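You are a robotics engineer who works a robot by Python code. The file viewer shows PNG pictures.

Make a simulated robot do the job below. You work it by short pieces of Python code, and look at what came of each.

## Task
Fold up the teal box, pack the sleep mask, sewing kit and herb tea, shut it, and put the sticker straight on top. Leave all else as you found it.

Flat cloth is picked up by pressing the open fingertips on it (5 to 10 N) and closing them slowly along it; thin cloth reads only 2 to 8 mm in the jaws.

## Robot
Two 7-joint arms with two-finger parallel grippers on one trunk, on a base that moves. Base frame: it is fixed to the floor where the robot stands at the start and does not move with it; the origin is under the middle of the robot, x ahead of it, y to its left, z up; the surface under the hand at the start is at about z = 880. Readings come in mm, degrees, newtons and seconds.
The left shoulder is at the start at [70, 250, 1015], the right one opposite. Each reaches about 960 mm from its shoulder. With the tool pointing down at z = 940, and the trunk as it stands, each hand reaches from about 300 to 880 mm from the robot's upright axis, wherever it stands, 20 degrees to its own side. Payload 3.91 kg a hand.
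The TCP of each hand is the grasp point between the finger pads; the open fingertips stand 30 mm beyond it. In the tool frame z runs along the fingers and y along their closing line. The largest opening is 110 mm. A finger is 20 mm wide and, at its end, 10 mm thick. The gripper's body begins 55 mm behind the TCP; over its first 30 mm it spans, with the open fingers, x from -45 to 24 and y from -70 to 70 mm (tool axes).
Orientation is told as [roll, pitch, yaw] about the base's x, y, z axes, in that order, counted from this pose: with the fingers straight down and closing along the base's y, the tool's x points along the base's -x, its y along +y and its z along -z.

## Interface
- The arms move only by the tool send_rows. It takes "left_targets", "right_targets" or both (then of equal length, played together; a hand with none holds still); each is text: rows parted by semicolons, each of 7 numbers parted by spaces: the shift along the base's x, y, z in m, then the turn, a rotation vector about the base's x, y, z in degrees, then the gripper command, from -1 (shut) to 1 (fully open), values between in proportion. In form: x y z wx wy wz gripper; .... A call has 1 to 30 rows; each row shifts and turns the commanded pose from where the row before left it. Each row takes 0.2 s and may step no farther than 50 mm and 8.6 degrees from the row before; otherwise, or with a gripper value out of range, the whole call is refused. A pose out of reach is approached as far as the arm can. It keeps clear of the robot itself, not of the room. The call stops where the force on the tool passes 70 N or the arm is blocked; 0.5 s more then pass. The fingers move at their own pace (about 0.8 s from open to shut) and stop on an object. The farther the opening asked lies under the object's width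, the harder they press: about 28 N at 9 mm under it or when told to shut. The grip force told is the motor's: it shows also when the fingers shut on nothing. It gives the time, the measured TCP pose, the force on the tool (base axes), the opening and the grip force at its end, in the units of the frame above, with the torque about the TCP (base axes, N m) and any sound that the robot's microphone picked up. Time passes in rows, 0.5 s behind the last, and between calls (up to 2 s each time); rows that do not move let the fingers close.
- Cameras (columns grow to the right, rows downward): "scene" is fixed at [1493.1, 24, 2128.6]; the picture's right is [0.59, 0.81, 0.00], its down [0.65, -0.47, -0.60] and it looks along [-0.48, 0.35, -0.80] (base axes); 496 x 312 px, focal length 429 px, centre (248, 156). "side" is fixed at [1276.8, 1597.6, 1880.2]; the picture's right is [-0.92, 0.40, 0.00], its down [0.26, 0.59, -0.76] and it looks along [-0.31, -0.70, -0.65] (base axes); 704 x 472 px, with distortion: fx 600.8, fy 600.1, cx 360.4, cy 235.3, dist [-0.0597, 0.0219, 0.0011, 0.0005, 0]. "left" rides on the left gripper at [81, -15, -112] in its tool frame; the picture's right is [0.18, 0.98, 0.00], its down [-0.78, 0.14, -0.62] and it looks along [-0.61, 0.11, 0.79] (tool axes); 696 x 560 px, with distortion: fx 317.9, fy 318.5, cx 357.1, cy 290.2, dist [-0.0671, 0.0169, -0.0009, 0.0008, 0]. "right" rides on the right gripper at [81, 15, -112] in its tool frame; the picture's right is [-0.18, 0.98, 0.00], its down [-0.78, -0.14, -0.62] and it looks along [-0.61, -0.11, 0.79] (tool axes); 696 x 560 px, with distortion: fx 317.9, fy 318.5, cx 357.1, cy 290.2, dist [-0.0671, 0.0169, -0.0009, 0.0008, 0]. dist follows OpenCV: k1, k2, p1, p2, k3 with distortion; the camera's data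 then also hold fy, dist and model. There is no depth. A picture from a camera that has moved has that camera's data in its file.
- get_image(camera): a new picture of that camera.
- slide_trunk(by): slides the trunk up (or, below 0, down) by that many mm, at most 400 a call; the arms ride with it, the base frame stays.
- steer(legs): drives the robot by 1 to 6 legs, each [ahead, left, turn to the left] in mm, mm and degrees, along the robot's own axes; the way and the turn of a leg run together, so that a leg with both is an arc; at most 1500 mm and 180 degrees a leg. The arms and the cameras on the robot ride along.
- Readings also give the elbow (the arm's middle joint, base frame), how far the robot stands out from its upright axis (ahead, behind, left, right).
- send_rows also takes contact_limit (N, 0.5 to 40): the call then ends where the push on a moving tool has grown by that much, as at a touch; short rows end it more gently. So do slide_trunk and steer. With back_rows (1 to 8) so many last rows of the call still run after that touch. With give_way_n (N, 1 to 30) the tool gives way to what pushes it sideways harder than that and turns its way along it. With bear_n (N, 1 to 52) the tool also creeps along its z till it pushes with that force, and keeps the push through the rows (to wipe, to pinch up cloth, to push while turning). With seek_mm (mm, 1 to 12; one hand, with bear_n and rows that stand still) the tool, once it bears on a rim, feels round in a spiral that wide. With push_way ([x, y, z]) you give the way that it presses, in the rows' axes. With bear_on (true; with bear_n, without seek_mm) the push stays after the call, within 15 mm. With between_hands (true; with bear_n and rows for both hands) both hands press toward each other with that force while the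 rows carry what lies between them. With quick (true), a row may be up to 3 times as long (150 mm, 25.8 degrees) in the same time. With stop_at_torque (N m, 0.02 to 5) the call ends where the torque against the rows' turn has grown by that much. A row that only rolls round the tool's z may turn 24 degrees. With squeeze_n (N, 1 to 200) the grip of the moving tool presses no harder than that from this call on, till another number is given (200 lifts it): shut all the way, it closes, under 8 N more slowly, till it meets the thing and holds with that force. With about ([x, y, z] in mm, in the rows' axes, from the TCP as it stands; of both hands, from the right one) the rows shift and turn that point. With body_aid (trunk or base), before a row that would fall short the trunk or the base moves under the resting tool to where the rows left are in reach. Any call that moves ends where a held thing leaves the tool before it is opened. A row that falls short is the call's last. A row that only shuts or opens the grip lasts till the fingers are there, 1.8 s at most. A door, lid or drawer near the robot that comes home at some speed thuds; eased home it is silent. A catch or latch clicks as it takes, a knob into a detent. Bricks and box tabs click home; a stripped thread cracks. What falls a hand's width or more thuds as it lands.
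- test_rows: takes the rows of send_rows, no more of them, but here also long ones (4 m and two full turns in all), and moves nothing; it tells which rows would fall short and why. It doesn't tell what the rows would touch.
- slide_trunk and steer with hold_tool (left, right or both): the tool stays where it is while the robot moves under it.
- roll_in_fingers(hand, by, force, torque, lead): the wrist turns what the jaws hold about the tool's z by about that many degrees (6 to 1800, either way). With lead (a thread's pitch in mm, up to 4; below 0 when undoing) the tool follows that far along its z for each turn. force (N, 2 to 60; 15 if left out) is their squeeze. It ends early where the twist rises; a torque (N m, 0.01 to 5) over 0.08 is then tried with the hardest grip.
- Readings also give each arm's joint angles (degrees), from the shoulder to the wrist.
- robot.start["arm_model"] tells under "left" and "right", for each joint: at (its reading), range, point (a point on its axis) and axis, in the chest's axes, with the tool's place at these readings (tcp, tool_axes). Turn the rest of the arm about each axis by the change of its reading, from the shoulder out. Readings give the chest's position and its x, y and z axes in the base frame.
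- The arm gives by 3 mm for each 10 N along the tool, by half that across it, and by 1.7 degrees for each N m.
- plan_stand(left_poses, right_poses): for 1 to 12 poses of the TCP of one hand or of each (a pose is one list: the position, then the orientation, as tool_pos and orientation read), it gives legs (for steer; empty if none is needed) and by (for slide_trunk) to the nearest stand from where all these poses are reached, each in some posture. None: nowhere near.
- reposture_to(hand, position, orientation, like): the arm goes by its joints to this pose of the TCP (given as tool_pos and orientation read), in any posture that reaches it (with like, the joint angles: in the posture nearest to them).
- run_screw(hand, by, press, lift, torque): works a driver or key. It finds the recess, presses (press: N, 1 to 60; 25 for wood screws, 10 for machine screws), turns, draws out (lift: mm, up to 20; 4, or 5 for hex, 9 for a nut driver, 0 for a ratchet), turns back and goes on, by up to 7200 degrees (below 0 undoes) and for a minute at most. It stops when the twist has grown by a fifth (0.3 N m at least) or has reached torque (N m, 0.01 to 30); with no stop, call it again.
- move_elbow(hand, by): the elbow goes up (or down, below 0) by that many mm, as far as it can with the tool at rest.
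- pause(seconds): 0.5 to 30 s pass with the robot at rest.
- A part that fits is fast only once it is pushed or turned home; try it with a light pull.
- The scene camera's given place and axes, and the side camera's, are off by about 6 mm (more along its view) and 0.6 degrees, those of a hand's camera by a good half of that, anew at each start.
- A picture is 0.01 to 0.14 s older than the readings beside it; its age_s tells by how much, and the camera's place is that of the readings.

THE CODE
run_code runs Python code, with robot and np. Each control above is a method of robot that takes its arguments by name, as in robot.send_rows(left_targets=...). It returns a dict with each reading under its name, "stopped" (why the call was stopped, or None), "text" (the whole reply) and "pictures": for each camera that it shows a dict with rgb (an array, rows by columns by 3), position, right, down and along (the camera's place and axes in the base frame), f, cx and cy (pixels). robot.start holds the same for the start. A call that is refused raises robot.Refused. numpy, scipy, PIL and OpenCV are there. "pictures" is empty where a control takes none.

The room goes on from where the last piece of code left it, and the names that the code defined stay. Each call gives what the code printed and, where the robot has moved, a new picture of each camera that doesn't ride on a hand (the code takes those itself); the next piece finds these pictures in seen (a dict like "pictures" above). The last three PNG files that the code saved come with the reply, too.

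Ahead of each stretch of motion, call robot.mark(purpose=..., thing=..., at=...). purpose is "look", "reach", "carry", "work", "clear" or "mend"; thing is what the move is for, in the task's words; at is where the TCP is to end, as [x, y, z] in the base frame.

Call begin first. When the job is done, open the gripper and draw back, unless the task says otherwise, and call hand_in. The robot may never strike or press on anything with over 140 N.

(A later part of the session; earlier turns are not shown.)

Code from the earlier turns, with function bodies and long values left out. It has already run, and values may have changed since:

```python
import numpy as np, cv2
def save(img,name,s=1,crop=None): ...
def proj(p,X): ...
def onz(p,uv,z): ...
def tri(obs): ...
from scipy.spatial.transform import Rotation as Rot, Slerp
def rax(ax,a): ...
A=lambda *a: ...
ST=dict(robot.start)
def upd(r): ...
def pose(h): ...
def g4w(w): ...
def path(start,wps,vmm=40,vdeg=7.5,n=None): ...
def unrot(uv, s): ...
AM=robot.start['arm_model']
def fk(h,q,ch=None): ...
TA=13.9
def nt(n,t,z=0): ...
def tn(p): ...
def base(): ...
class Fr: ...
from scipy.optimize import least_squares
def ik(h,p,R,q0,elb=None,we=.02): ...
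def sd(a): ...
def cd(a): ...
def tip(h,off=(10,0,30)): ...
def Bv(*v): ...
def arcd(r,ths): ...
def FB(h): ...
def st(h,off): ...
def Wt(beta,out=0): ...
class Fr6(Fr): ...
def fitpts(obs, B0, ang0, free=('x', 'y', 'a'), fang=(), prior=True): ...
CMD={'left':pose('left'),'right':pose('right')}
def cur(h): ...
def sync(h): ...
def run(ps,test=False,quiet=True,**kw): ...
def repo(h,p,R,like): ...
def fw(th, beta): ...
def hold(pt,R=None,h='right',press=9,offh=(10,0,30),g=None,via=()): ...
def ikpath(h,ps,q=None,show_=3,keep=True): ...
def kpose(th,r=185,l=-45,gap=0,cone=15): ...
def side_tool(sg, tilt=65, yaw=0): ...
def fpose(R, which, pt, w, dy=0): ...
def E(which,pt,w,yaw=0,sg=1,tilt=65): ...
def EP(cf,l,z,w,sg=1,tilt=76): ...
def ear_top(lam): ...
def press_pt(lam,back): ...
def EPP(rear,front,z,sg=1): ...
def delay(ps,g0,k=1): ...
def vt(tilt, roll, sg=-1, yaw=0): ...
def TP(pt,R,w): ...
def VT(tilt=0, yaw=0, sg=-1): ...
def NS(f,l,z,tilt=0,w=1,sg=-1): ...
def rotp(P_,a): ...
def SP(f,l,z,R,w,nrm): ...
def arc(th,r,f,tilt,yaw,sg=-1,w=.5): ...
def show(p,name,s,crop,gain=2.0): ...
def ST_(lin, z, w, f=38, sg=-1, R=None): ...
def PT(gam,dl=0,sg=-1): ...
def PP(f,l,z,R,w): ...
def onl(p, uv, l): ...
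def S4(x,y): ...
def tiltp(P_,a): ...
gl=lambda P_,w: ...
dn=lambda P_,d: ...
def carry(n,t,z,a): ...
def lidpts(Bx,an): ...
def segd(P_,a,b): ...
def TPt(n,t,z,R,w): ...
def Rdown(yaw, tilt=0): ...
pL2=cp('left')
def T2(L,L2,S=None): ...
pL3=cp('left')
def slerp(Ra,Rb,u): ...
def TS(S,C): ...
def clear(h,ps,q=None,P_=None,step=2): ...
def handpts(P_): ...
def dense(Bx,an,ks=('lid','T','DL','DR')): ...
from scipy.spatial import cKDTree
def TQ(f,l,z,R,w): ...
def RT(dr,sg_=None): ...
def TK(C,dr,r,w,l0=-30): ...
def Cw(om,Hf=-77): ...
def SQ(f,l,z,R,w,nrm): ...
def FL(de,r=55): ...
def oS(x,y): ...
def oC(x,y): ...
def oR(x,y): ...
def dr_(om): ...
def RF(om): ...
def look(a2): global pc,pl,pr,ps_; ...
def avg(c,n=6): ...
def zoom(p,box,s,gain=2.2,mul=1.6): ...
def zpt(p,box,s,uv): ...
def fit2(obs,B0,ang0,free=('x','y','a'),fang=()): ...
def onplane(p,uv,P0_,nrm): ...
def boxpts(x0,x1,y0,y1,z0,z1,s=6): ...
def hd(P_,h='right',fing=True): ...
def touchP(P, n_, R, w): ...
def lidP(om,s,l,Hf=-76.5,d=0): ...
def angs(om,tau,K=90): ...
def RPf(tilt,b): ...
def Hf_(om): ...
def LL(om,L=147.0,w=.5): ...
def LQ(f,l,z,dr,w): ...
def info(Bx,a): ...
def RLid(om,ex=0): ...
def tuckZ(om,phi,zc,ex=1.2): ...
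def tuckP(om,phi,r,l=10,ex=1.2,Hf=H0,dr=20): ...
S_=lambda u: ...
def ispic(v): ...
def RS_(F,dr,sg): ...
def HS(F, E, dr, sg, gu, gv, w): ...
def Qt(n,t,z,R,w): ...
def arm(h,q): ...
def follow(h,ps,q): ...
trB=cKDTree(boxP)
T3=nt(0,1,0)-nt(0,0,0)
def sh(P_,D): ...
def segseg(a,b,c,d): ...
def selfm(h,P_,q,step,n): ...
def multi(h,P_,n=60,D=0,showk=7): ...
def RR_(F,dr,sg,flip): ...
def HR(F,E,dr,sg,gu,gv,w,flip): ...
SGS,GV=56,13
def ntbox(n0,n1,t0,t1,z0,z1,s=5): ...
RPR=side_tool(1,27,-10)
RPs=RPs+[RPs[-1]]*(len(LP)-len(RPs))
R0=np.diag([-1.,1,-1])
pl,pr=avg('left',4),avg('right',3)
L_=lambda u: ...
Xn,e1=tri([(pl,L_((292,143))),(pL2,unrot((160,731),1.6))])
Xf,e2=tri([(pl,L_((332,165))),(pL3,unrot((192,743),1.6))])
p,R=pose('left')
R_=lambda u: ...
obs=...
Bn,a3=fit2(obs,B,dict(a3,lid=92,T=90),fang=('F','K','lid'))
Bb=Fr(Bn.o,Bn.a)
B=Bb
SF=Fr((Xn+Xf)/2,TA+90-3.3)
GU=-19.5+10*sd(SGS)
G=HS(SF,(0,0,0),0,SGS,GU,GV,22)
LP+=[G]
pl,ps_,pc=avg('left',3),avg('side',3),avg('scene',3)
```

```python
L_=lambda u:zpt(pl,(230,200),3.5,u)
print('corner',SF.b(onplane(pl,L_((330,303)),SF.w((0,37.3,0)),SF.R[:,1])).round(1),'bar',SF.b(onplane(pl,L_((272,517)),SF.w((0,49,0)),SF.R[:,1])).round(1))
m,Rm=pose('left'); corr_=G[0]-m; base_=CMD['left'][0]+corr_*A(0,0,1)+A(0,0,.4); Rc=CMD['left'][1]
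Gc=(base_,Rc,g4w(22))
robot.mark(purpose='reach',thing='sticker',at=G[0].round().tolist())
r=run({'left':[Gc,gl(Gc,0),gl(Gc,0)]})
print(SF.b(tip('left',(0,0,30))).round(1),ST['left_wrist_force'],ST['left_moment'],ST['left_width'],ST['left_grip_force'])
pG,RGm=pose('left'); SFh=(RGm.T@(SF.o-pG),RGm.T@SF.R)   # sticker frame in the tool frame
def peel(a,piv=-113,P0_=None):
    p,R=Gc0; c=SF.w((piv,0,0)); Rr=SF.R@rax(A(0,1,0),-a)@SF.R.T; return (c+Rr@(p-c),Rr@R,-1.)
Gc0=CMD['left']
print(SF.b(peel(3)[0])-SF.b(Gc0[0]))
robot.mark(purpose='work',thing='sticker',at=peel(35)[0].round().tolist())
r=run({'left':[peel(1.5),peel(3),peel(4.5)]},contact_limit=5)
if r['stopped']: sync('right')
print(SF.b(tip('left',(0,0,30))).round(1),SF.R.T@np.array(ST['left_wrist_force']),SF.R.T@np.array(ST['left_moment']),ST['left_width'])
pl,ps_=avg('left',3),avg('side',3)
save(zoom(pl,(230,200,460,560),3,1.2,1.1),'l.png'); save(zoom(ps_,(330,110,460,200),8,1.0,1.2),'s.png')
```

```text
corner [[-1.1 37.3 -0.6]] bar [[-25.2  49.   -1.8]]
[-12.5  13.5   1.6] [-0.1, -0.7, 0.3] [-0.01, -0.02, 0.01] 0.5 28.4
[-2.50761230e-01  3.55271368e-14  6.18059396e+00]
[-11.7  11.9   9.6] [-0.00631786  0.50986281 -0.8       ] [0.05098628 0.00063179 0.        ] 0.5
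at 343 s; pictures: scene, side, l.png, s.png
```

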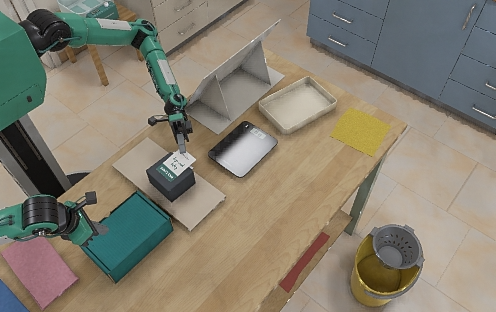

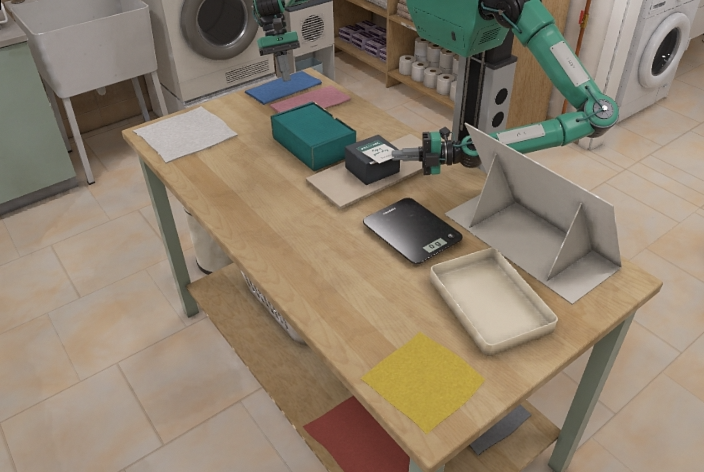

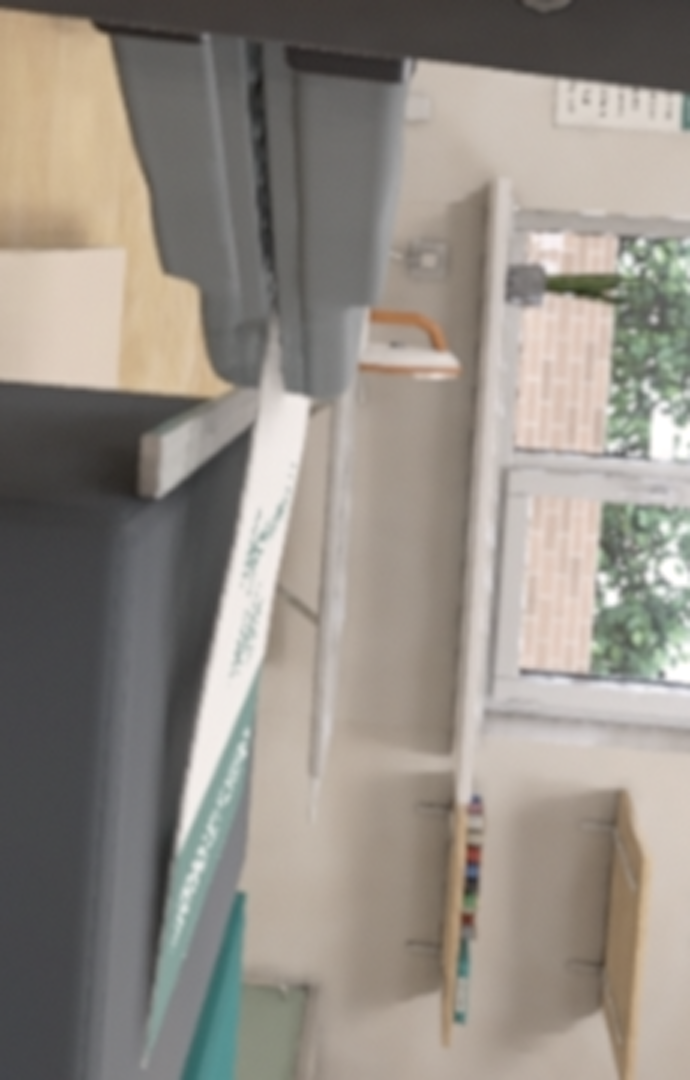

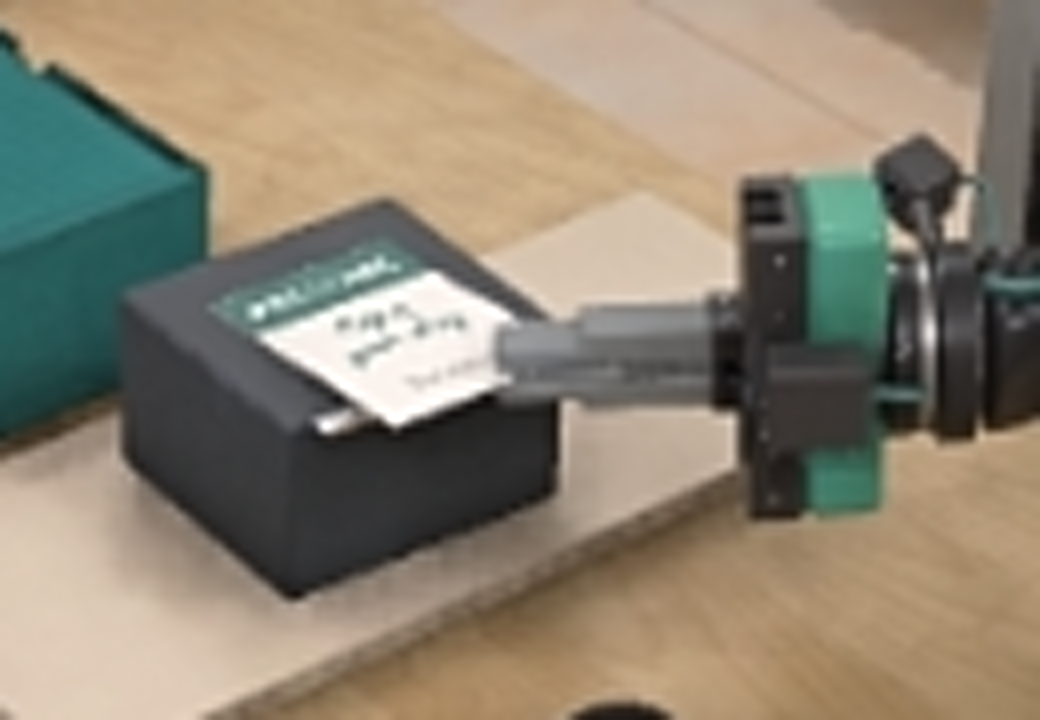

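```python
GU,GV=-12.2,13
LP=[HS(SF,(E0,0,E1),dr,SGS,GU,GV,0) for E0,E1,dr in [(-2.5,20,12),(-6,32,19),(-11,44,24),(-17,58,27),(-22,74,28),(-26,92,28),(-30,110,28)]]
clear('left',LP)
robot.mark(purpose='work',thing='sticker',at=LP[-1][0].round().tolist())
r=run({'left':LP},contact_limit=6)
if r['stopped']: sync('right')
print(SF.b(tip('left',(0,0,30))).round(1),SF.R.T@np.array(ST['left_wrist_force']),ST['left_width'],tn(A(*ST['left_elbow'])).round(),ST['left_joint angles'])
pl,ps_,pc=avg('left',3),avg('side',3),avg('scene',3)
show(pl,'l.png',1.6,None,1.2); save(zoom(ps_,(330,80,480,200),7,1.0,1.2),'s.png'); save(zoom(pc,(120,80,240,210),7,1.0,1.2),'c.png')
```

```text
(0, 343, 74, 74, [-235, 481, 1082])
(2, 351, 98, 99, [-206, 505, 1148])
(4, 356, 121, 121, [-190, 513, 1186])
(6, 362, 138, 137, [-185, 516, 1208])
[-41.7  13.2 104.7] [0.46043682 0.82945641 0.7       ] 0.5 [-187.  518. 1210.] [45.7, 79.9, -64.8, 125.3, 5.9, -11.7, 135.9]
at 348 s; pictures: scene, side, l.png, s.png, c.png
```

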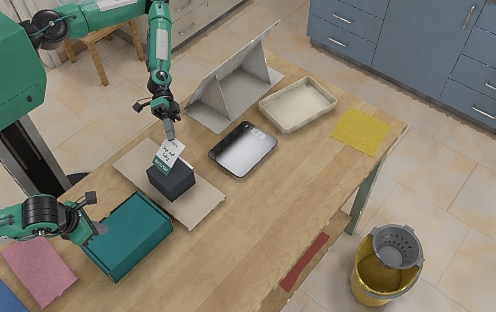

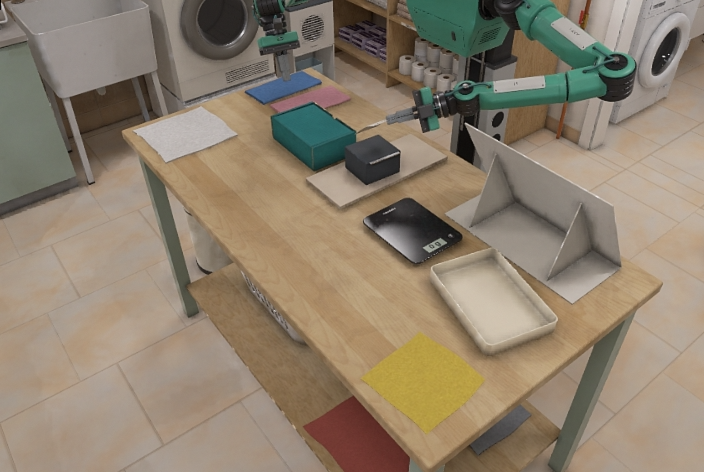

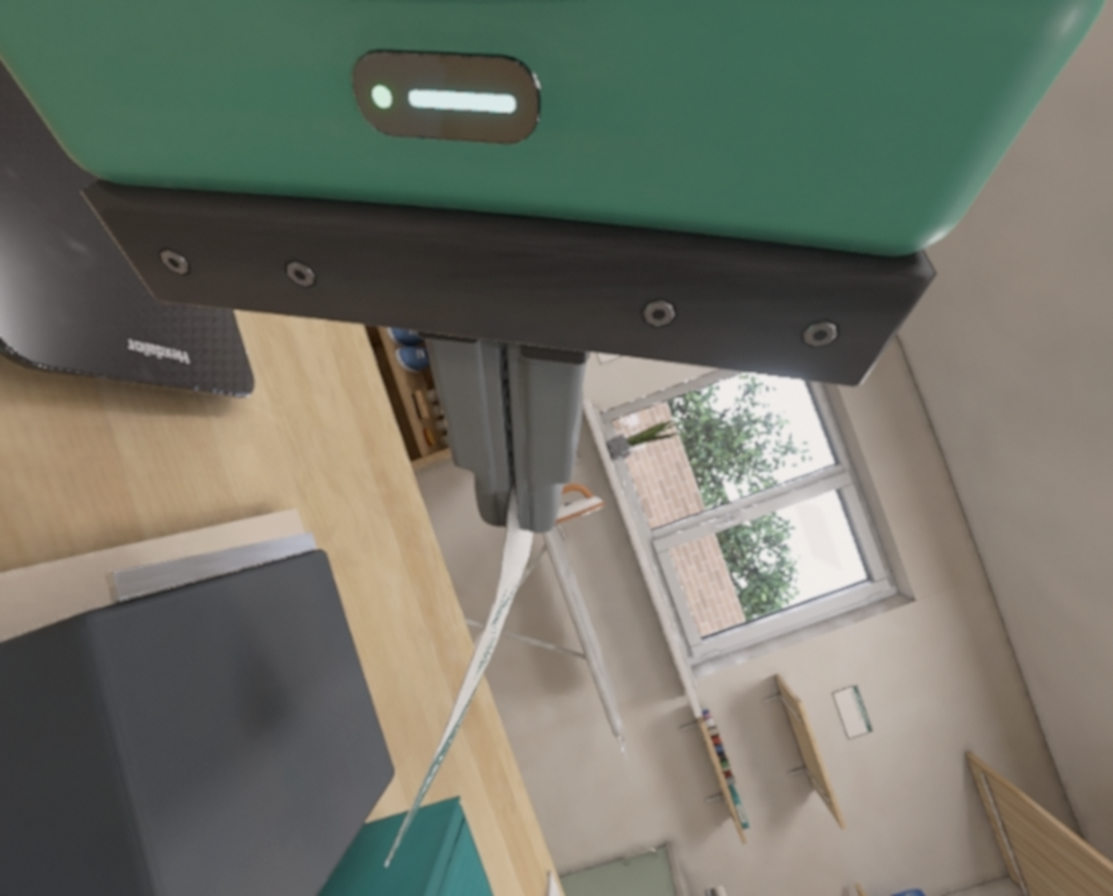

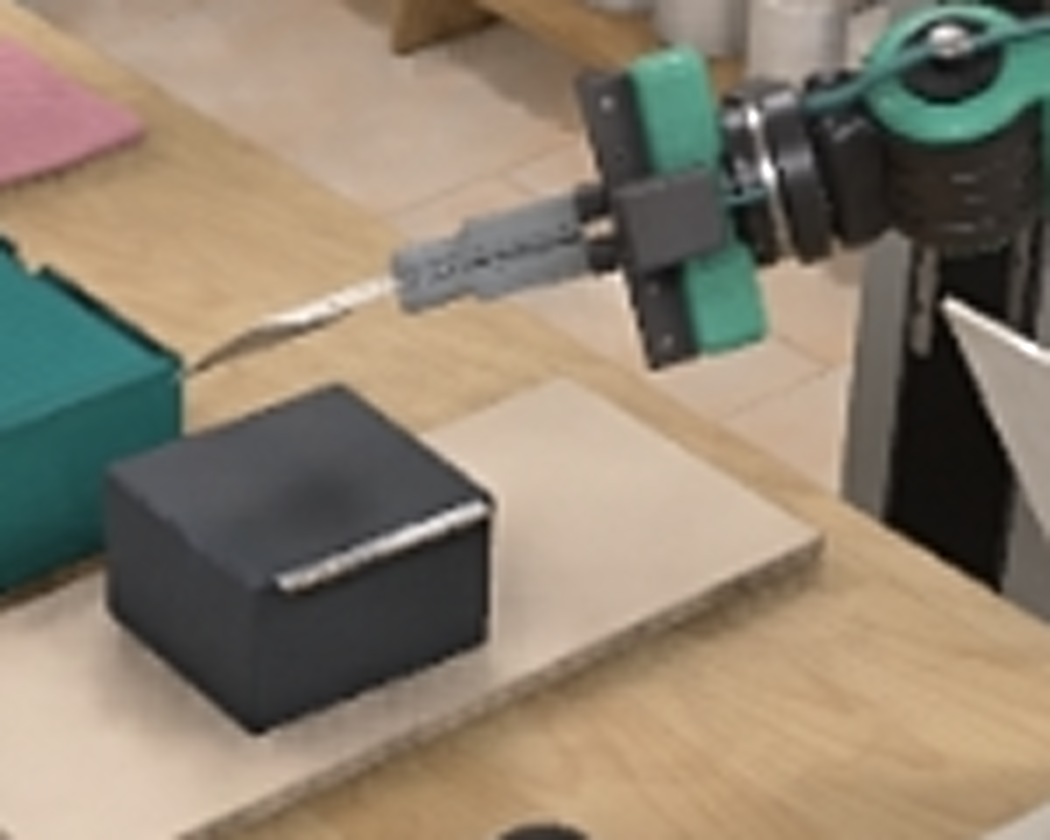

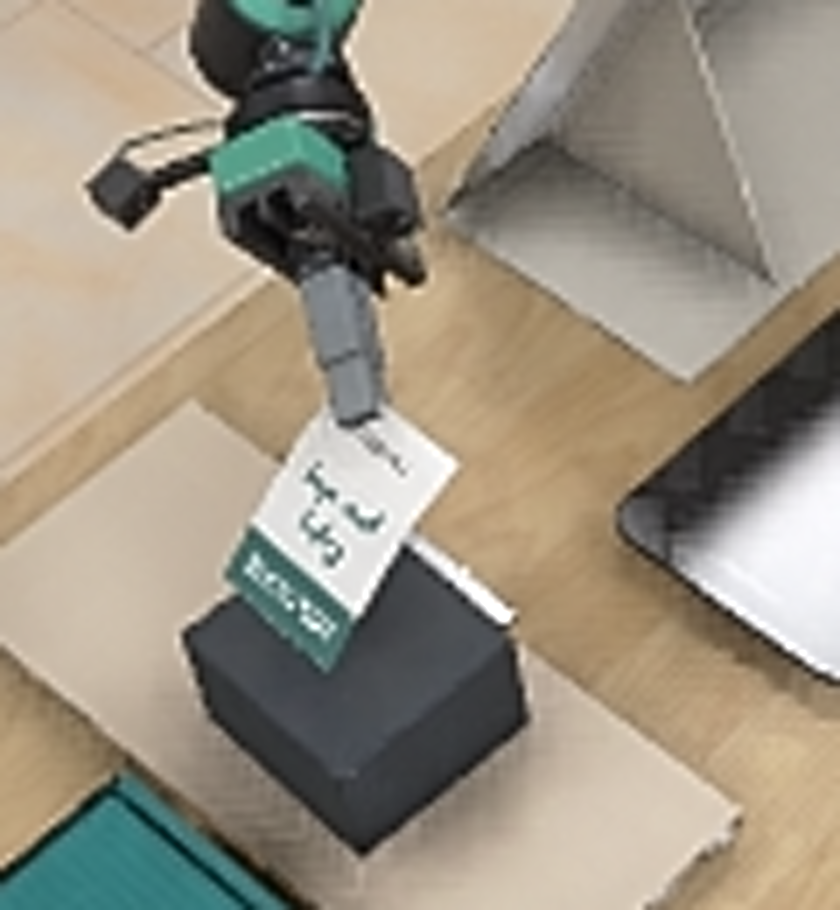

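```python
save(zoom(pl,(220,290,360,560),4,1.2,1.1),'l.png')
class FrR:
    def __init__(s,o,R): s.o=np.array(o,float); s.R=np.array(R,float)
    def w(s,x): return s.o+np.array(x,float)@s.R.T
    def b(s,x): return (np.array(x,float)-s.o)@s.R
def SH():
    p,R=pose('left'); return FrR(p+R@SFh[0],R@SFh[1])
S1=SH(); print('in SF',SF.b(S1.o).round(1))
pts_=[unrot(u,1.6) for u in [(505,545),(494,605),(470,665),(440,745),(412,808),(387,865)]]
X=onplane(pl,pts_,S1.w((0,37.3,0)),S1.R[:,1]); print(S1.b(X).round(1)); print(SF.b(X).round(1))
C_=lambda u:zpt(pc,(120,80),7,u)
for nm,u,x in [('top near',(222,580),S1.b(X)[-1]),('top far',(330,675),S1.b(X)[-1]*A(1,-1,1)),('free far',(460,465),A(0,-37.3,0))]:
    print(nm,((proj(pc,S1.w(x))-A(120,80)+.5)*7-.5).round(),u)
q0=np.array(ST['left_joint angles'],float); qr0=np.array(ST['right_joint angles'],float)
al=28
HVL=HS(B,(39,19,84+63+35),al,SGS,GU,GV,0)
for D in(200,250,300):
    mid=sh(HVL,D); mid=(mid[0]+A(0,0,1080+8-mid[0][2]),mid[1],-1.)
    ps=path(cur('left'),[mid]); q=q0.copy(); o=[]
    for P_ in ps: q,e=ik('left',P_[0],P_[1],q); o.append(tn(arm('left',q)[3]).round().astype(int).tolist())
    print('D',D,len(ps),q.round(),e.round(1),o[::3],o[-1])
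    PL=HS(B,(50,19,84+40),al,SGS,GU,GV,0); q2,e=follow('left',path(mid,[sh(PL,D)]),q); pts=arm('left',q2)
    print('   low',q2.round(),e.round(1),tn(pts[3]-D*T3).round(),'box',trB.query(hd(PL,'left',False))[0].min().round())
    PR=TQ(-42,19,86,RPR,.5); q3,e=follow('right',path(cur('right'),[sh(PR,D)]),qr0); p3=arm('right',q3)
    print('   right',q3.round(),round(e,1),'elb',tn(p3[3]-D*T3).round(),'arm gap',int(segseg(pts[3],pts[5],p3[3],p3[5])),'hand gap',cKDTree(hd(PL,'left')).query(hd(PR))[0].min().round(), 'turn gap',cKDTree(hd(mid,'left')).query(hd(cur('right')))[0].min().round())
```

```text
in SF [-30.1  -0.4 109.2]
[[ -23.9   37.3    1.3]
 [ -39.7   37.3    0.7]
 [ -56.2   37.3   -3.3]
 [ -78.2   37.3   -8.2]
 [ -96.    37.3  -13.2]
 [-112.3   37.3  -17.7]]
[[ -51.6   37.    99. ]
 [ -65.3   37.1   91. ]
 [ -77.9   37.1   79.8]
 [ -95.1   37.2   65.2]
 [-108.5   37.2   52.4]
 [-120.8   37.2   40.8]]
top near [221. 585.] (222, 580)
top far [325. 677.] (330, 675)
free far [457. 468.] (460, 465)
D 200 13 [  34.   -1.  -41.  101.  -63. -115.  125.] 0.0 [[-172, 511, 1192], [-108, 469, 1121], [-33, 384, 1056], [11, 274, 1006], [-22, 106, 942]] [-22, 106, 942]
   low [  26.    1.  -43.   97.  -63. -111.  135.] 0.0 [-64. -83. 915.] box 4.0
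   right [ 74.  -1. -79.  59.  81. -66. 157.] 0.0 elb [ 131. -547. 1162.] arm gap 138 hand gap 16.0 turn gap 57.0
D 250 13 [  33.    6.  -40.  105.  -57. -115.  125.] 0.0 [[-175, 512, 1194], [-120, 478, 1132], [-50, 407, 1068], [8, 322, 1037], [-23, 155, 942]] [-23, 155, 942]
   low [  26.    7.  -42.  102.  -58. -111.  135.] 0.0 [-67. -86. 916.] box 4.0
   right [ 75.  -9. -79.  50.  81. -65. 156.] 0.0 elb [ 125. -542. 1169.] arm gap 139 hand gap 16.0 turn gap 88.0
D 300 13 [  33.   13.  -39.  109.  -51. -115.  126.] 0.0 [[-177, 512, 1196], [-132, 486, 1143], [-68, 429, 1083], [-11, 356, 1048], [-26, 207, 948]] [-26, 207, 948]
   low [  26.   15.  -41.  105.  -52. -111.  136.] 0.0 [-71. -86. 923.] box 4.0
   right [ 76. -18. -79.  36.  82. -64. 152.] 0.0 elb [ 109. -529. 1180.] arm gap 137 hand gap 16.0 turn gap 130.0
at 348 s; pictures: l.png
```

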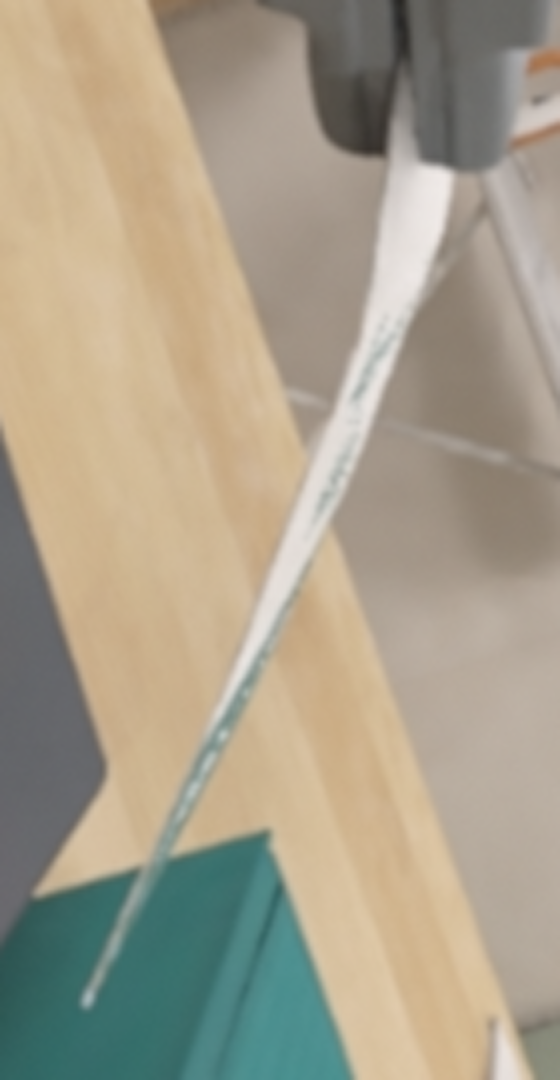

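```python
im=cv2.resize(ps_['rgb'][0:200,150:560],None,fx=3,fy=3,interpolation=cv2.INTER_CUBIC)
for D,col in((0,(255,255,0)),(280,(255,0,0))):
    for z in(0,):
        c=np.array([nt(-325+290*cd(a),-124-D+290*sd(a),z) for a in range(0,361,6)]); u=(proj(ps_,c)-A(150,0)+.5)*3-.5
        cv2.polylines(im,[u.astype(np.int32)],False,col,1)
save(im,'s.png')
print([tn(x).round().tolist() for x in onz(ps_,[(391,88),(303,72),(335,60),(262,75),(180,103),(440,115)],0)])
al=28
HVL=HS(B,(37,19,84+68+22),al,SGS,GU,GV,0); PL=HS(B,(48,19,84+45),al,SGS,GU,GV,0)
for D in(240,280,320):
  for seed in([15,-1,-24,106,-68,-91,128],[22,5,-33,106,-62,-100,130]):
    qh,e=ik('left',*sh(HVL,D)[:2],np.array(seed,float)); o=[]
    for u in np.linspace(0,1,9):
        p,R,pts=fk('left',q0+u*(qh-q0))[:3]; o.append((tn(p+R@A(0,0,30)-D*T3).round().astype(int).tolist(),tn(pts[3]-D*T3).round().astype(int).tolist()))
    q2,e2=follow('left',path(sh(HVL,D),[sh(PL,D)]),qh)
    print(D,qh.round(),e.round(1),o[-1][1],'low',q2.round(),tn(arm('left',q2)[3]-D*T3).round())
    if D==280: print('    ',o)
```

```text
[[-1268.0, -1606.0, 0.0], [-941.0, -2195.0, 0.0], [-1238.0, -2215.0, 0.0], [-687.0, -2342.0, 0.0], [-50.0, -2329.0, 0.0], [-1269.0, -1126.0, 0.0]]
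240 [ 22.  -8. -27. 102. -73. -98. 122.] 0.0 [-90, -180, 908] low [ 18.  -7. -28. 101. -73. -96. 127.] [-117. -171.  895.]
240 [  27.   -1.  -34.  102.  -65. -106.  125.] 0.0 [-62, -130, 917] low [  22.    0.  -36.  101.  -65. -105.  130.] [ -88. -122.  903.]
280 [ 21.  -5. -24. 105. -70. -96. 120.] 0.0 [-94, -194, 902] low [ 17.  -3. -25. 104. -70. -94. 126.] [-123. -186.  890.]
     [([258, -126, 1079], [-186, 237, 1212]), ([301, -158, 1085], [-141, 214, 1159]), ([337, -183, 1100], [-105, 180, 1104]), ([364, -196, 1118], [-79, 134, 1052]), ([379, -196, 1132], [-64, 79, 1004]), ([380, -185, 1133], [-59, 17, 963]), ([367, -169, 1118], [-63, -51, 931]), ([338, -156, 1088], [-75, -122, 911]), ([293, -156, 1048], [-94, -194, 902])]
280 [  25.    3.  -32.  105.  -62. -104.  124.] 0.0 [-68, -142, 913] low [  21.    4.  -33.  104.  -63. -103.  129.] [ -96. -135.  900.]
     [([258, -126, 1079], [-186, 237, 1212]), ([301, -148, 1079], [-144, 217, 1164]), ([338, -164, 1088], [-110, 187, 1115]), ([364, -173, 1100], [-83, 148, 1068]), ([379, -173, 1110], [-64, 100, 1023]), ([379, -166, 1111], [-54, 46, 984]), ([365, -156, 1101], [-52, -13, 952]), ([336, -151, 1079], [-57, -77, 928]), ([293, -156, 1048], [-68, -142, 913])]
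320 [ 20.  -1. -21. 108. -66. -94. 119.] 0.0 [-98, -208, 899] low [ 16.  -0. -22. 107. -66. -92. 125.] [-128. -201.  887.]
320 [  24.    7.  -29.  108.  -59. -102.  123.] 0.0 [-76, -154, 911] low [  20.    8.  -30.  107.  -60. -100.  129.] [-105. -148.  899.]
at 348 s; pictures: s.png
```

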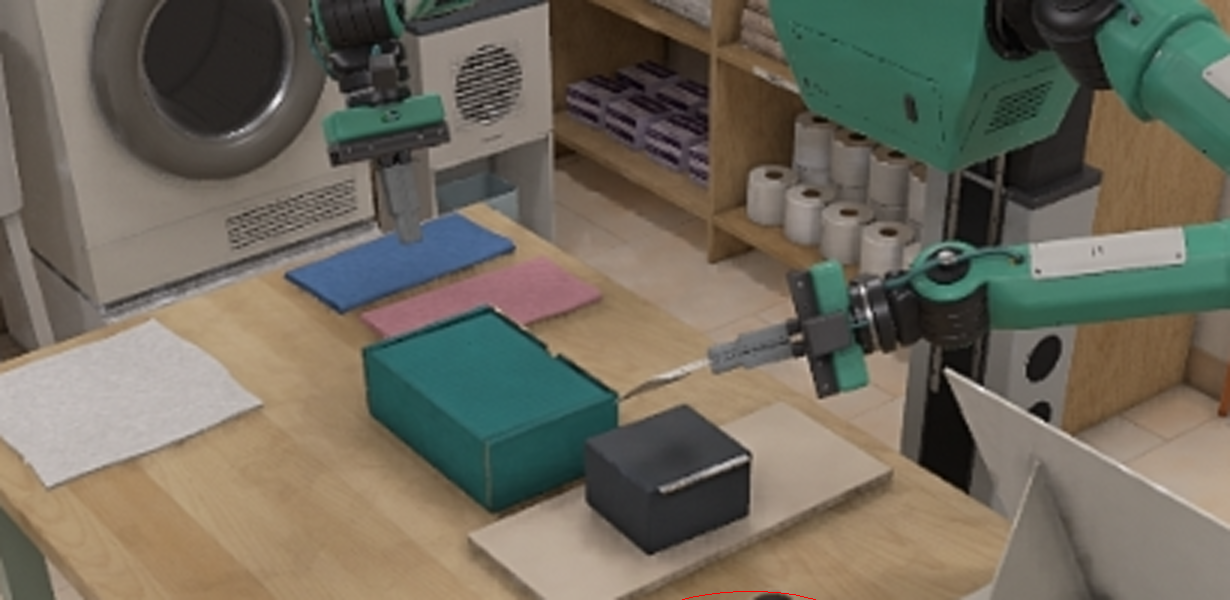

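```python
robot.mark(purpose='carry',thing='sticker',at=PL[0].round().tolist())
r=upd(robot.steer(legs=[[-2,-260,0]])); sync('left'); sync('right')
print(r['stopped'],ST['robot x, y, heading'],tn(base()[0]).round(1),B.b(tip('left',(0,0,30))).round(1),B.b(tip('right',(0,0,30))).round(1),ST['left_width'])
q0=np.array(ST['left_joint angles'],float)
HVL=HS(B,(36,19,84+69+24),28,SGS,GU,GV,0)
qh,e=ik('left',*HVL[:2],np.array([18,-8,-22,103,-73,-93,120],float)); print(qh.round(),e)
for u in np.linspace(0,1,9):
    p,R,pts=fk('left',q0+u*(qh-q0))[:3]; S_1=FrR(p+R@SFh[0],R@SFh[1])
    print(tn(pts[3]).round(),B.b(S_1.w([(-112,37,-18),(-112,-37,-18)])).round().tolist(),int(trB.query(hd((p,R,-1),'left'))[0].min()),int(cKDTree(hd((p,R,-1),'left')).query(hd(cur('right')))[0].min()))
pr=avg('right',2); show(pr,'r.png',1.3,None,1.2)
```

```text
None [208.2, -343.7, 13.9] [-329.5 -383.7    0. ] [ 61.4 -17.  196.7] [-46.2 316.  212.9] 0.5
[ 21. -10. -23. 104. -74. -93. 119.] 6.614246098468036e-07
[-189.  256. 1213.] [[91.0, 61.0, 135.0], [17.0, 64.0, 135.0]] 91 328
[-142.  232. 1156.] [[31.0, 93.0, 134.0], [-42.0, 92.0, 145.0]] 69 281
[-104.  194. 1099.] [[-25.0, 120.0, 149.0], [-95.0, 111.0, 171.0]] 75 246
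[ -77.  145. 1045.] [[-73.0, 134.0, 173.0], [-138.0, 114.0, 201.0]] 83 213
[-62.  85. 996.] [[-107.0, 132.0, 194.0], [-165.0, 97.0, 225.0]] 88 165
[-58.  17. 955.] [[-125.0, 115.0, 203.0], [-172.0, 65.0, 231.0]] 88 132
[-64. -56. 925.] [[-124.0, 89.0, 190.0], [-158.0, 26.0, 211.0]] 81 115
[ -79. -132.  909.] [[-100.0, 65.0, 156.0], [-118.0, -6.0, 167.0]] 64 99
[-100. -208.  906.] [[-54.0, 55.0, 107.0], [-54.0, -19.0, 108.0]] 41 91
at 350 s; pictures: scene, side, r.png
```

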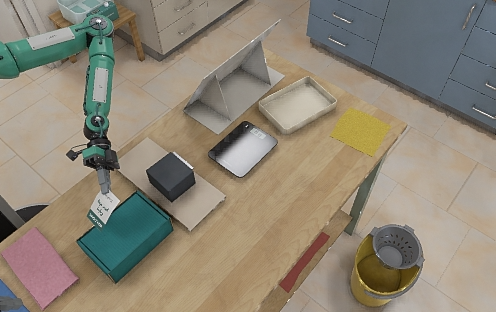

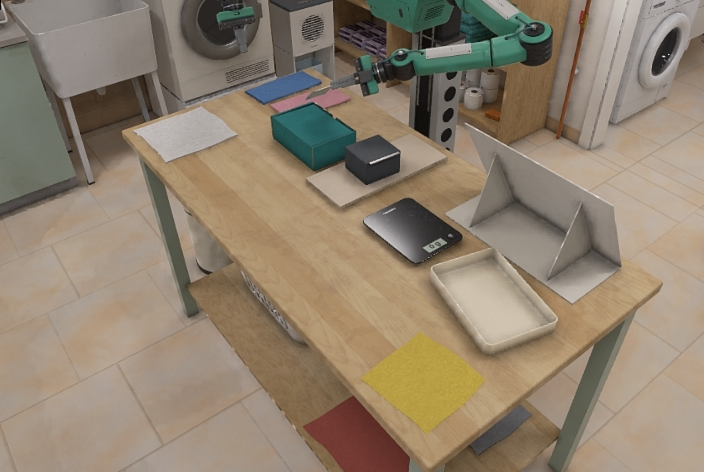

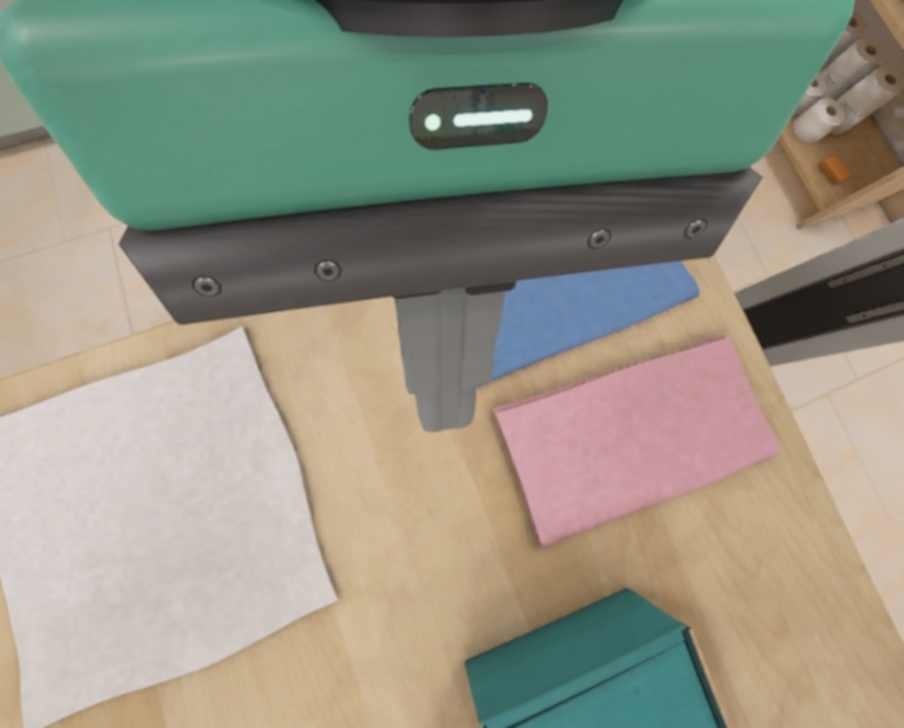

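```python
ori=Rot.from_matrix(HVL[1]@R0.T).as_euler('xyz',degrees=True)
robot.mark(purpose='carry',thing='sticker',at=PL[0].round().tolist())
r=upd(robot.reposture_to(hand='left',position=HVL[0].round(1).tolist(),orientation=ori.round(2).tolist(),like=qh.round(1).tolist())); sync('left'); sync('right')
print(r['stopped'],ST['t'],ST['left_joint angles'],tn(A(*ST['left_elbow'])).round(),(pose('left')[0]-HVL[0]).round(1),np.degrees(Rot.from_matrix(B.R.T@pose('left')[1]@HVL[1].T@B.R).as_rotvec()).round(2),ST['left_width'],ST['left_wrist_force'])
print([l for l in r['text'].split('\n') if not l.startswith(('left_','right_'))])
pl,pr,ps_,pc=avg('left',3),avg('right',2),avg('side',3),avg('scene',3)
show(pl,'l.png',1.6,None,1.2); save(zoom(ps_,(240,40,440,180),6,1.0,1.3),'s.png'); save(zoom(pc,(30,150,200,300),6,1.0,1.3),'c.png')
```

```text
Traceback (most recent call last):
  File "code188", line 3, in <module>
    r=upd(robot.reposture_to(hand='left',position=HVL[0].round(1).tolist(),orientation=ori.round(2).tolist(),like=qh.round(1).tolist())); sync('left'); sync('right')
          ~~~~~~~~~~~~~~~~~~^^^^^^^^^^^^^^^^^^^^^^^^^^^^^^^^^^^^^^^^^^^^^^^^^^^^^^^^^^^^^^^^^^^^^^^^^^^^^^^^^^^^^^^^^^^^^^^^^^^^^^^^^^^
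Refused: it found no way there; nothing moved
at 350 s; pictures: scene, side
```

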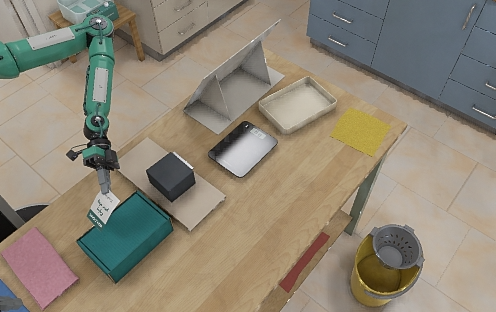

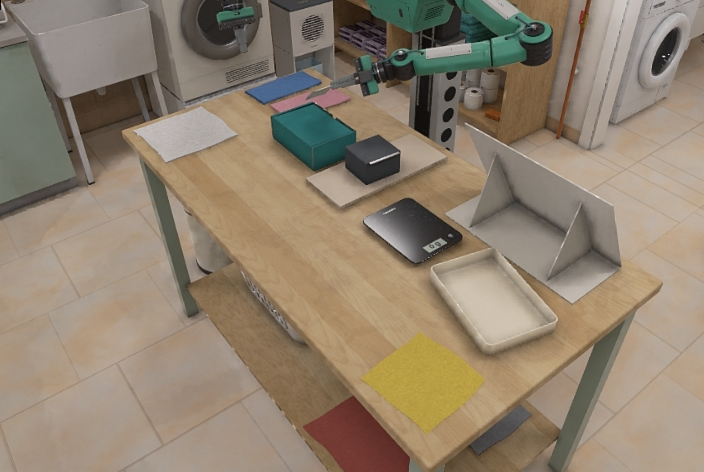

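```python
LP=path(cur('left'),[HVL,PL]); run({'left':LP},test=True)
def oriof(R): return Rot.from_matrix(R@R0.T).as_euler('xyz',degrees=True)
for nm,P_ in(('hover',HVL),('place',PL)):
    print(nm,robot.plan_stand(left_poses=[P_[0].round(1).tolist()+oriof(P_[1]).round(2).tolist()])['text'])
PR=TQ(-42,19,86,RPR,.5)
print(robot.plan_stand(left_poses=[P_[0].round(1).tolist()+oriof(P_[1]).round(2).tolist() for P_ in(HVL,PL)],right_poses=[PR[0].round(1).tolist()+oriof(PR[1]).round(2).tolist()])['text'])
print(ST['chest position'],tn(A(*ST['chest position'])))
```

```text
14 rows; every row is in reach
hover legs: []
by: 0.0
place legs: []
by: 0.0
legs: [[0.0, 75.0, 0.0], [0.0, 0.0, 15.0]]
by: -100.0
[213.9, -341.6, 1266.4] [-323.4256439  -382.98152839 1266.4       ]
at 350 s; pictures: scene, side
```

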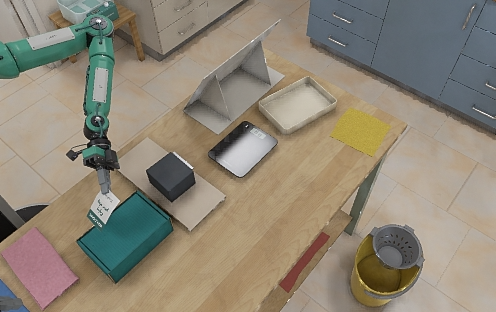

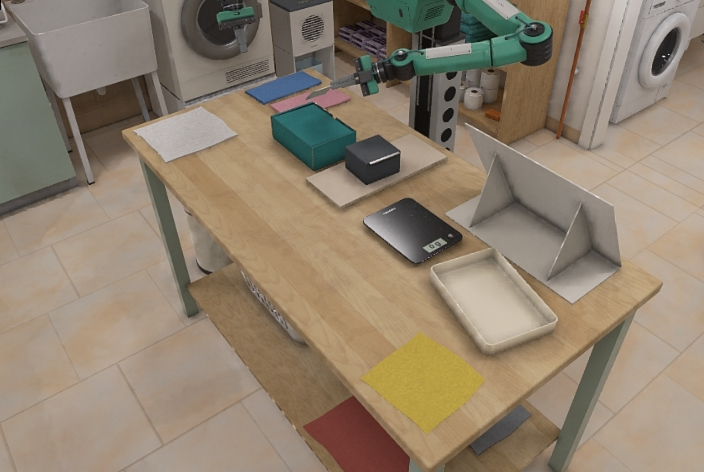

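```python
def edged(p):
    n,t,z=tn(p); return np.hypot(min(n,0),max(z-880,0))
import copy
rg_=copy.deepcopy(AM['left']['range'])
for lim in(115,110):
  AM['left']['range'][5]=[-lim,lim]
  for dz in(0,60,120):
    q=q0.copy(); o=[]
    for P_ in LP:
        q,e=ik('left',P_[0]-A(0,0,dz),P_[1],q); el=arm('left',q)[3]+A(0,0,dz); o.append((int(edged(el)),tn(el).round().astype(int).tolist()))
    print(lim,dz,q.round(),round(e,1),[x[0] for x in o],o[-3],o[-1])
AM['left']['range']=rg_
qr0=np.array(ST['right_joint angles'],float)
for tl,yw in((27,-10),(27,-25),(35,-25),(35,-40),(40,-20)):
    R=side_tool(1,tl,yw); PR=TQ(-42,19,88,R,.5); ps=path(cur('right'),[(PR[0]+A(0,0,60),R,PR[2]),PR])
    q3,e=follow('right',ps,qr0); p3=arm('right',q3); ql,_=follow('left',LP,q0); pts=arm('left',ql)
    print(tl,yw,q3.round(),round(e,1),'arm gap',int(segseg(pts[3],pts[5],p3[3],p3[5])),'hand gap',cKDTree(hd(PL,'left')).query(hd(PR))[0].min().round(),'hover gap',cKDTree(hd(HVL,'left')).query(hd((PR[0]+A(0,0,60),R,PR[2])))[0].min().round(),end=' ')
    run({'right':ps},test=True)
```

```text
115 0 [  29.   11.  -45.  102.  -53. -113.  136.] 0.0 [359, 336, 307, 276, 245, 215, 190, 169, 155, 146, 106, 78, 68, 72] (78, [-24, -45, 954]) (72, [-55, -73, 927])
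115 60 [  29.   14.  -50.   97.  -48. -113.  147.] 0.0 [379, 356, 329, 300, 269, 240, 213, 190, 172, 159, 149, 141, 126, 123] (141, [-29, -21, 1018]) (123, [-59, -54, 989])
115 120 [  22.    9.  -45.   90.  -55. -104.  151.] 0.0 [390, 370, 346, 319, 293, 268, 245, 225, 208, 194, 182, 175, 171, 173] (175, [-88, -64, 1031]) (173, [-98, -83, 1023])
110 0 [  25.    7.  -39.  102.  -59. -108.  133.] 0.0 [359, 336, 307, 276, 245, 215, 190, 169, 155, 118, 82, 69, 68, 81] (69, [-45, -74, 933]) (81, [-75, -101, 912])
110 60 [  24.   10.  -44.   97.  -55. -108.  143.] 0.0 [379, 356, 329, 300, 269, 240, 213, 190, 172, 159, 148, 125, 119, 122] (125, [-54, -48, 993]) (122, [-82, -80, 971])
110 120 [  22.    9.  -45.   90.  -55. -104.  151.] 0.0 [390, 370, 346, 319, 293, 268, 245, 225, 208, 194, 182, 175, 171, 173] (175, [-88, -64, 1031]) (173, [-98, -83, 1023])
27 -10 [ 76. -11. -80.  47.  82. -65. 155.] 0.0 arm gap 135 hand gap 13.0 hover gap 8.0 10 rows; every row is in reach
27 -25 [ 64. -13. -58.  53.  51. -74. 171.] 0.0 arm gap 93 hand gap 8.0 hover gap 5.0 10 rows; every row is in reach
35 -25 [ 59. -10. -56.  60.  48. -69. 170.] 0.0 arm gap 83 hand gap 2.0 hover gap 3.0 10 rows; every row is in reach
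35 -40 [ 45. -23. -32.  64.  13. -78. 172.] 2.4 arm gap 32 hand gap 1.0 hover gap 2.0 10 rows; right hand would fall short: row 8, 9 (row 8: the arm would meet the robot's body; short by 22.0 mm and 2.0 degrees; another posture of the arm reaches the last pose; with body_aid the robot looks for a place from which the rows are in reach)
40 -20 [ 68.  -4. -73.  61.  68. -55. 170.] 0.0 arm gap 111 hand gap 1.0 hover gap 1.0 10 rows; every row is in reach
at 350 s; pictures: scene, side
```

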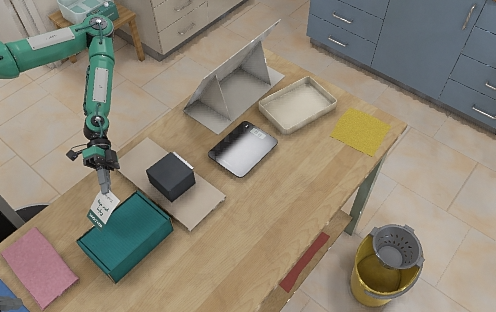

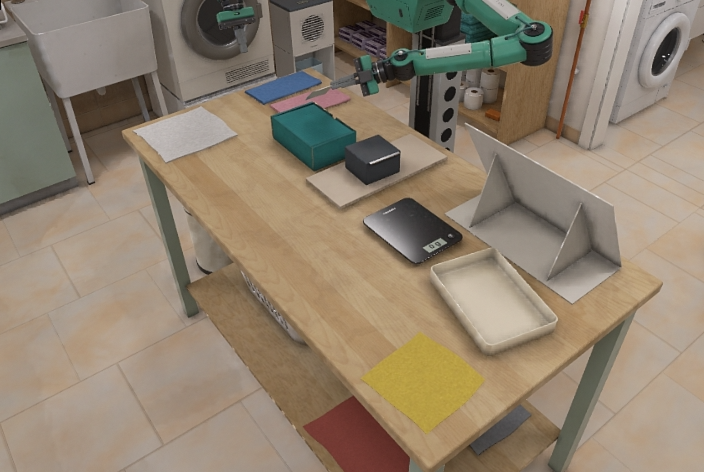

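```python
def zl(f): return 84.8-(f+73.7)*np.tan(np.radians(2.7))
lidpts=np.array([(f,l,zl(f)) for f in np.arange(-74,75,3) for l in np.arange(-108,109,3)])
trB2=cKDTree(B.w(np.r_[lidpts,boxpts(-79,80,110,120,0,84,3),boxpts(-79,80,-120,-110,0,84,3),boxpts(78,82,-118,118,0,81.5,3)]))
LS=37.7; F0=-56.5; L0=19
def lay(be,ga,w=0,a0=-2.7):
    E=(F0+LS*(cd(a0)+cd(be)+cd(ga)),L0,zl(F0)+.3+LS*(sd(a0)+sd(be)+sd(ga))); return HS(B,E,ga,SGS,GU,GV,w),E
DZ=50; dzv=A(0,0,DZ)
def dn(P_): return (P_[0]-dzv,P_[1],P_[2])
for ga in(28,35,40,45):
  for be in(12,20,28):
    P_,E=lay(be,ga); ql,e=follow('left',[dn(x) for x in path(cur('left'),[HVL,P_])],q0)
    print(ga,be,np.round(E),'body',trB2.query(hd(P_,'left',False))[0].min().round(),'all',trB2.query(hd(gl(P_,8),'left'))[0].min().round(),ql.round(),round(e,1),int(edged(arm('left',ql)[3]+dzv)))
```

```text
28 12 [ 51.  19. 108.] body 1.0 all 1.0 [  27.   13.  -50.   96.  -49. -112.  148.] 0.0 115
28 20 [ 50.  19. 113.] body 2.0 all 2.0 [  28.   14.  -51.   96.  -48. -113.  148.] 0.0 115
28 28 [ 48.  19. 118.] body 3.0 all 3.0 [  28.   14.  -50.   97.  -48. -113.  147.] 0.0 114
35 12 [ 49.  19. 112.] body 6.0 all 6.0 [  28.   13.  -49.   96.  -46. -114.  141.] 0.0 113
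35 20 [ 47.  19. 117.] body 8.0 all 8.0 [  28.   12.  -48.   96.  -46. -114.  141.] 0.0 113
35 28 [ 45.  19. 122.] body 9.0 all 9.0 [  29.   12.  -48.   96.  -46. -114.  140.] 0.0 113
40 12 [ 47.  19. 115.] body 10.0 all 10.0 [  28.   11.  -46.   96.  -45. -115.  136.] 0.0 112
40 20 [ 45.  19. 120.] body 12.0 all 12.0 [  29.   11.  -46.   96.  -45. -115.  135.] 0.0 111
40 28 [ 43.  19. 124.] body 13.0 all 13.0 [  29.   11.  -46.   96.  -46. -115.  134.] 0.0 111
45 12 [ 45.  19. 117.] body 14.0 all 13.0 [  28.    9.  -43.   95.  -46. -115.  130.] 0.0 110
45 20 [ 43.  19. 122.] body 17.0 all 17.0 [  28.    9.  -43.   95.  -46. -115.  129.] 0.0 109
45 28 [ 41.  19. 127.] body 18.0 all 18.0 [  28.    8.  -42.   95.  -47. -115.  128.] 0.0 109
at 350 s; pictures: none, as the robot has not moved
```

```python
KK=4.2
def shape(ga,N):
    def f(x):
        be,a=x; return [KK*(a-be)-(LS*.5-N*LS)*cd(a), KK*(be-ga)-((1.5-N)*LS*cd(be)+(.5-N)*LS*cd(a))]
    return least_squares(f,[ga+10,ga+12]).x
for ga,N in[(28,0),(28,.4),(30,.7),(33,1.),(36,1.2),(39,1.4),(42,1.55),(42,1.7)]: print(ga,N,shape(ga,N).round(1))
PLf,_=lay(16,42); trL=cKDTree(np.r_[hd(PLf,'left'),hd(HS(B,(75,19,125),42,SGS,GU,GV,10),'left')]); trH=cKDTree(hd(HVL,'left'))
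ql,e=follow('left',[dn(x) for x in path(cur('left'),[HVL,PLf])],q0); pl_=arm('left',ql)
res=[]
for tl in(10,20,30):
  for az in(-30,0,30,60):      # where the wrist leans: 0 = to the right, + = to the back
    for rl in(0,-45,-90,45,90):
        R=side_tool(1,tl,az)@rax(A(0,0,1),rl); PR=touchP(A(-42,15,zl(-42)),A(0,0,1),R,.5); up=(PR[0]+A(0,0,55),R,PR[2])
        g1=trL.query(hd(PR))[0].min(); g2=trH.query(hd(up))[0].min()
        if min(g1,g2)<22: continue
        q3,e=follow('right',[dn(x) for x in path(cur('right'),[up,PR],vmm=80,vdeg=20)],qr0); p3=arm('right',q3)
        if e<.5: print(tl,az,rl,'gap',int(g1),int(g2),'arm',int(segseg(pl_[3],pl_[5],p3[3],p3[5])),int(segd(hd(PLf,'left')-dzv,p3[3],p3[5])),q3.round(),'cam',B.b(PR[0]+R@A(81,15,-112)).round())
```

```text
28 0 [41.3 44.5]
28 0.4 [36.6 37.4]
30 0.7 [34.4 32.9]
33 1.0 [32.8 28.9]
36 1.2 [32.7 27.1]
39 1.4 [32.4 25.1]
42 1.55 [33.  24.5]
42 1.7 [30.3 20.2]
20 -30 0 gap 25 26 arm 98 57 [ 64. -22. -56.  37.  45. -73. 170.] cam [-73.  -9. 247.]
30 0 45 gap 29 31 arm 156 104 [  87.  -19. -127.   34.  146.  -48.  170.] cam [-109.   33.  236.]
at 350 s; pictures: none, as the robot has not moved
```

```python
DZ=35; dzv=A(0,0,DZ)
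PLf,_=lay(15,38); trL=cKDTree(np.r_[hd(PLf,'left'),hd(HS(B,(78,19,122),38,SGS,GU,GV,10),'left')])
ql,e=follow('left',[dn(x) for x in path(cur('left'),[HVL,PLf])],q0); pl_=arm('left',ql); print(ql.round(),int(edged(pl_[3]+dzv)),trB2.query(hd(PLf,'left'))[0].min())
res=[]
for l_ in(-5,10):
 for tl in(15,22,30,38):
  for az in(-20,-10,0,15):
    for rl in(0,15,30):
        R=side_tool(1,tl,az)@rax(A(0,0,1),rl); PR=touchP(A(-45,l_,zl(-45)),A(0,0,1),R,.5); up=(PR[0]+A(0,0,55),R,PR[2])
        g1=trL.query(hd(PR))[0].min(); g2=trH.query(hd(up))[0].min()
        if min(g1,g2)<18: continue
        q3,e=follow('right',[dn(x) for x in path(cur('right'),[up,PR],vmm=90,vdeg=20)],qr0); p3=arm('right',q3)
        if e<.5 and q3[3]>28 and q3[1]>-20 and q3[6]<171: print(l_,tl,az,rl,'gap',int(g1),int(g2),'arm',int(segseg(pl_[3],pl_[5],p3[3],p3[5])),int(segd(hd(PLf,'left')-dzv,p3[3],p3[5])),q3.round())
```

```text
[  28.   11.  -46.   97.  -47. -115.  135.] 99 9.14244095507419
-5 30 -20 0 gap 18 18 arm 118 81 [ 72. -15. -81.  42.  76. -57. 165.]
-5 30 -10 15 gap 25 25 arm 120 85 [ 72. -16. -79.  38.  81. -60. 165.]
-5 30 0 15 gap 29 27 arm 124 89 [ 73. -19. -77.  31.  87. -63. 149.]
-5 38 0 30 gap 24 22 arm 116 84 [ 70. -15. -73.  36.  89. -59. 162.]
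10 22 -20 0 gap 29 24 arm 131 92 [ 75. -18. -82.  35.  78. -64. 163.]
10 22 -10 15 gap 32 31 arm 132 94 [ 75. -20. -81.  32.  81. -66. 165.]
10 30 0 15 gap 21 18 arm 127 94 [ 72. -16. -77.  36.  86. -64. 151.]
10 30 0 30 gap 29 28 arm 127 94 [ 73. -16. -77.  34.  86. -64. 165.]
at 350 s; pictures: none, as the robot has not moved
```

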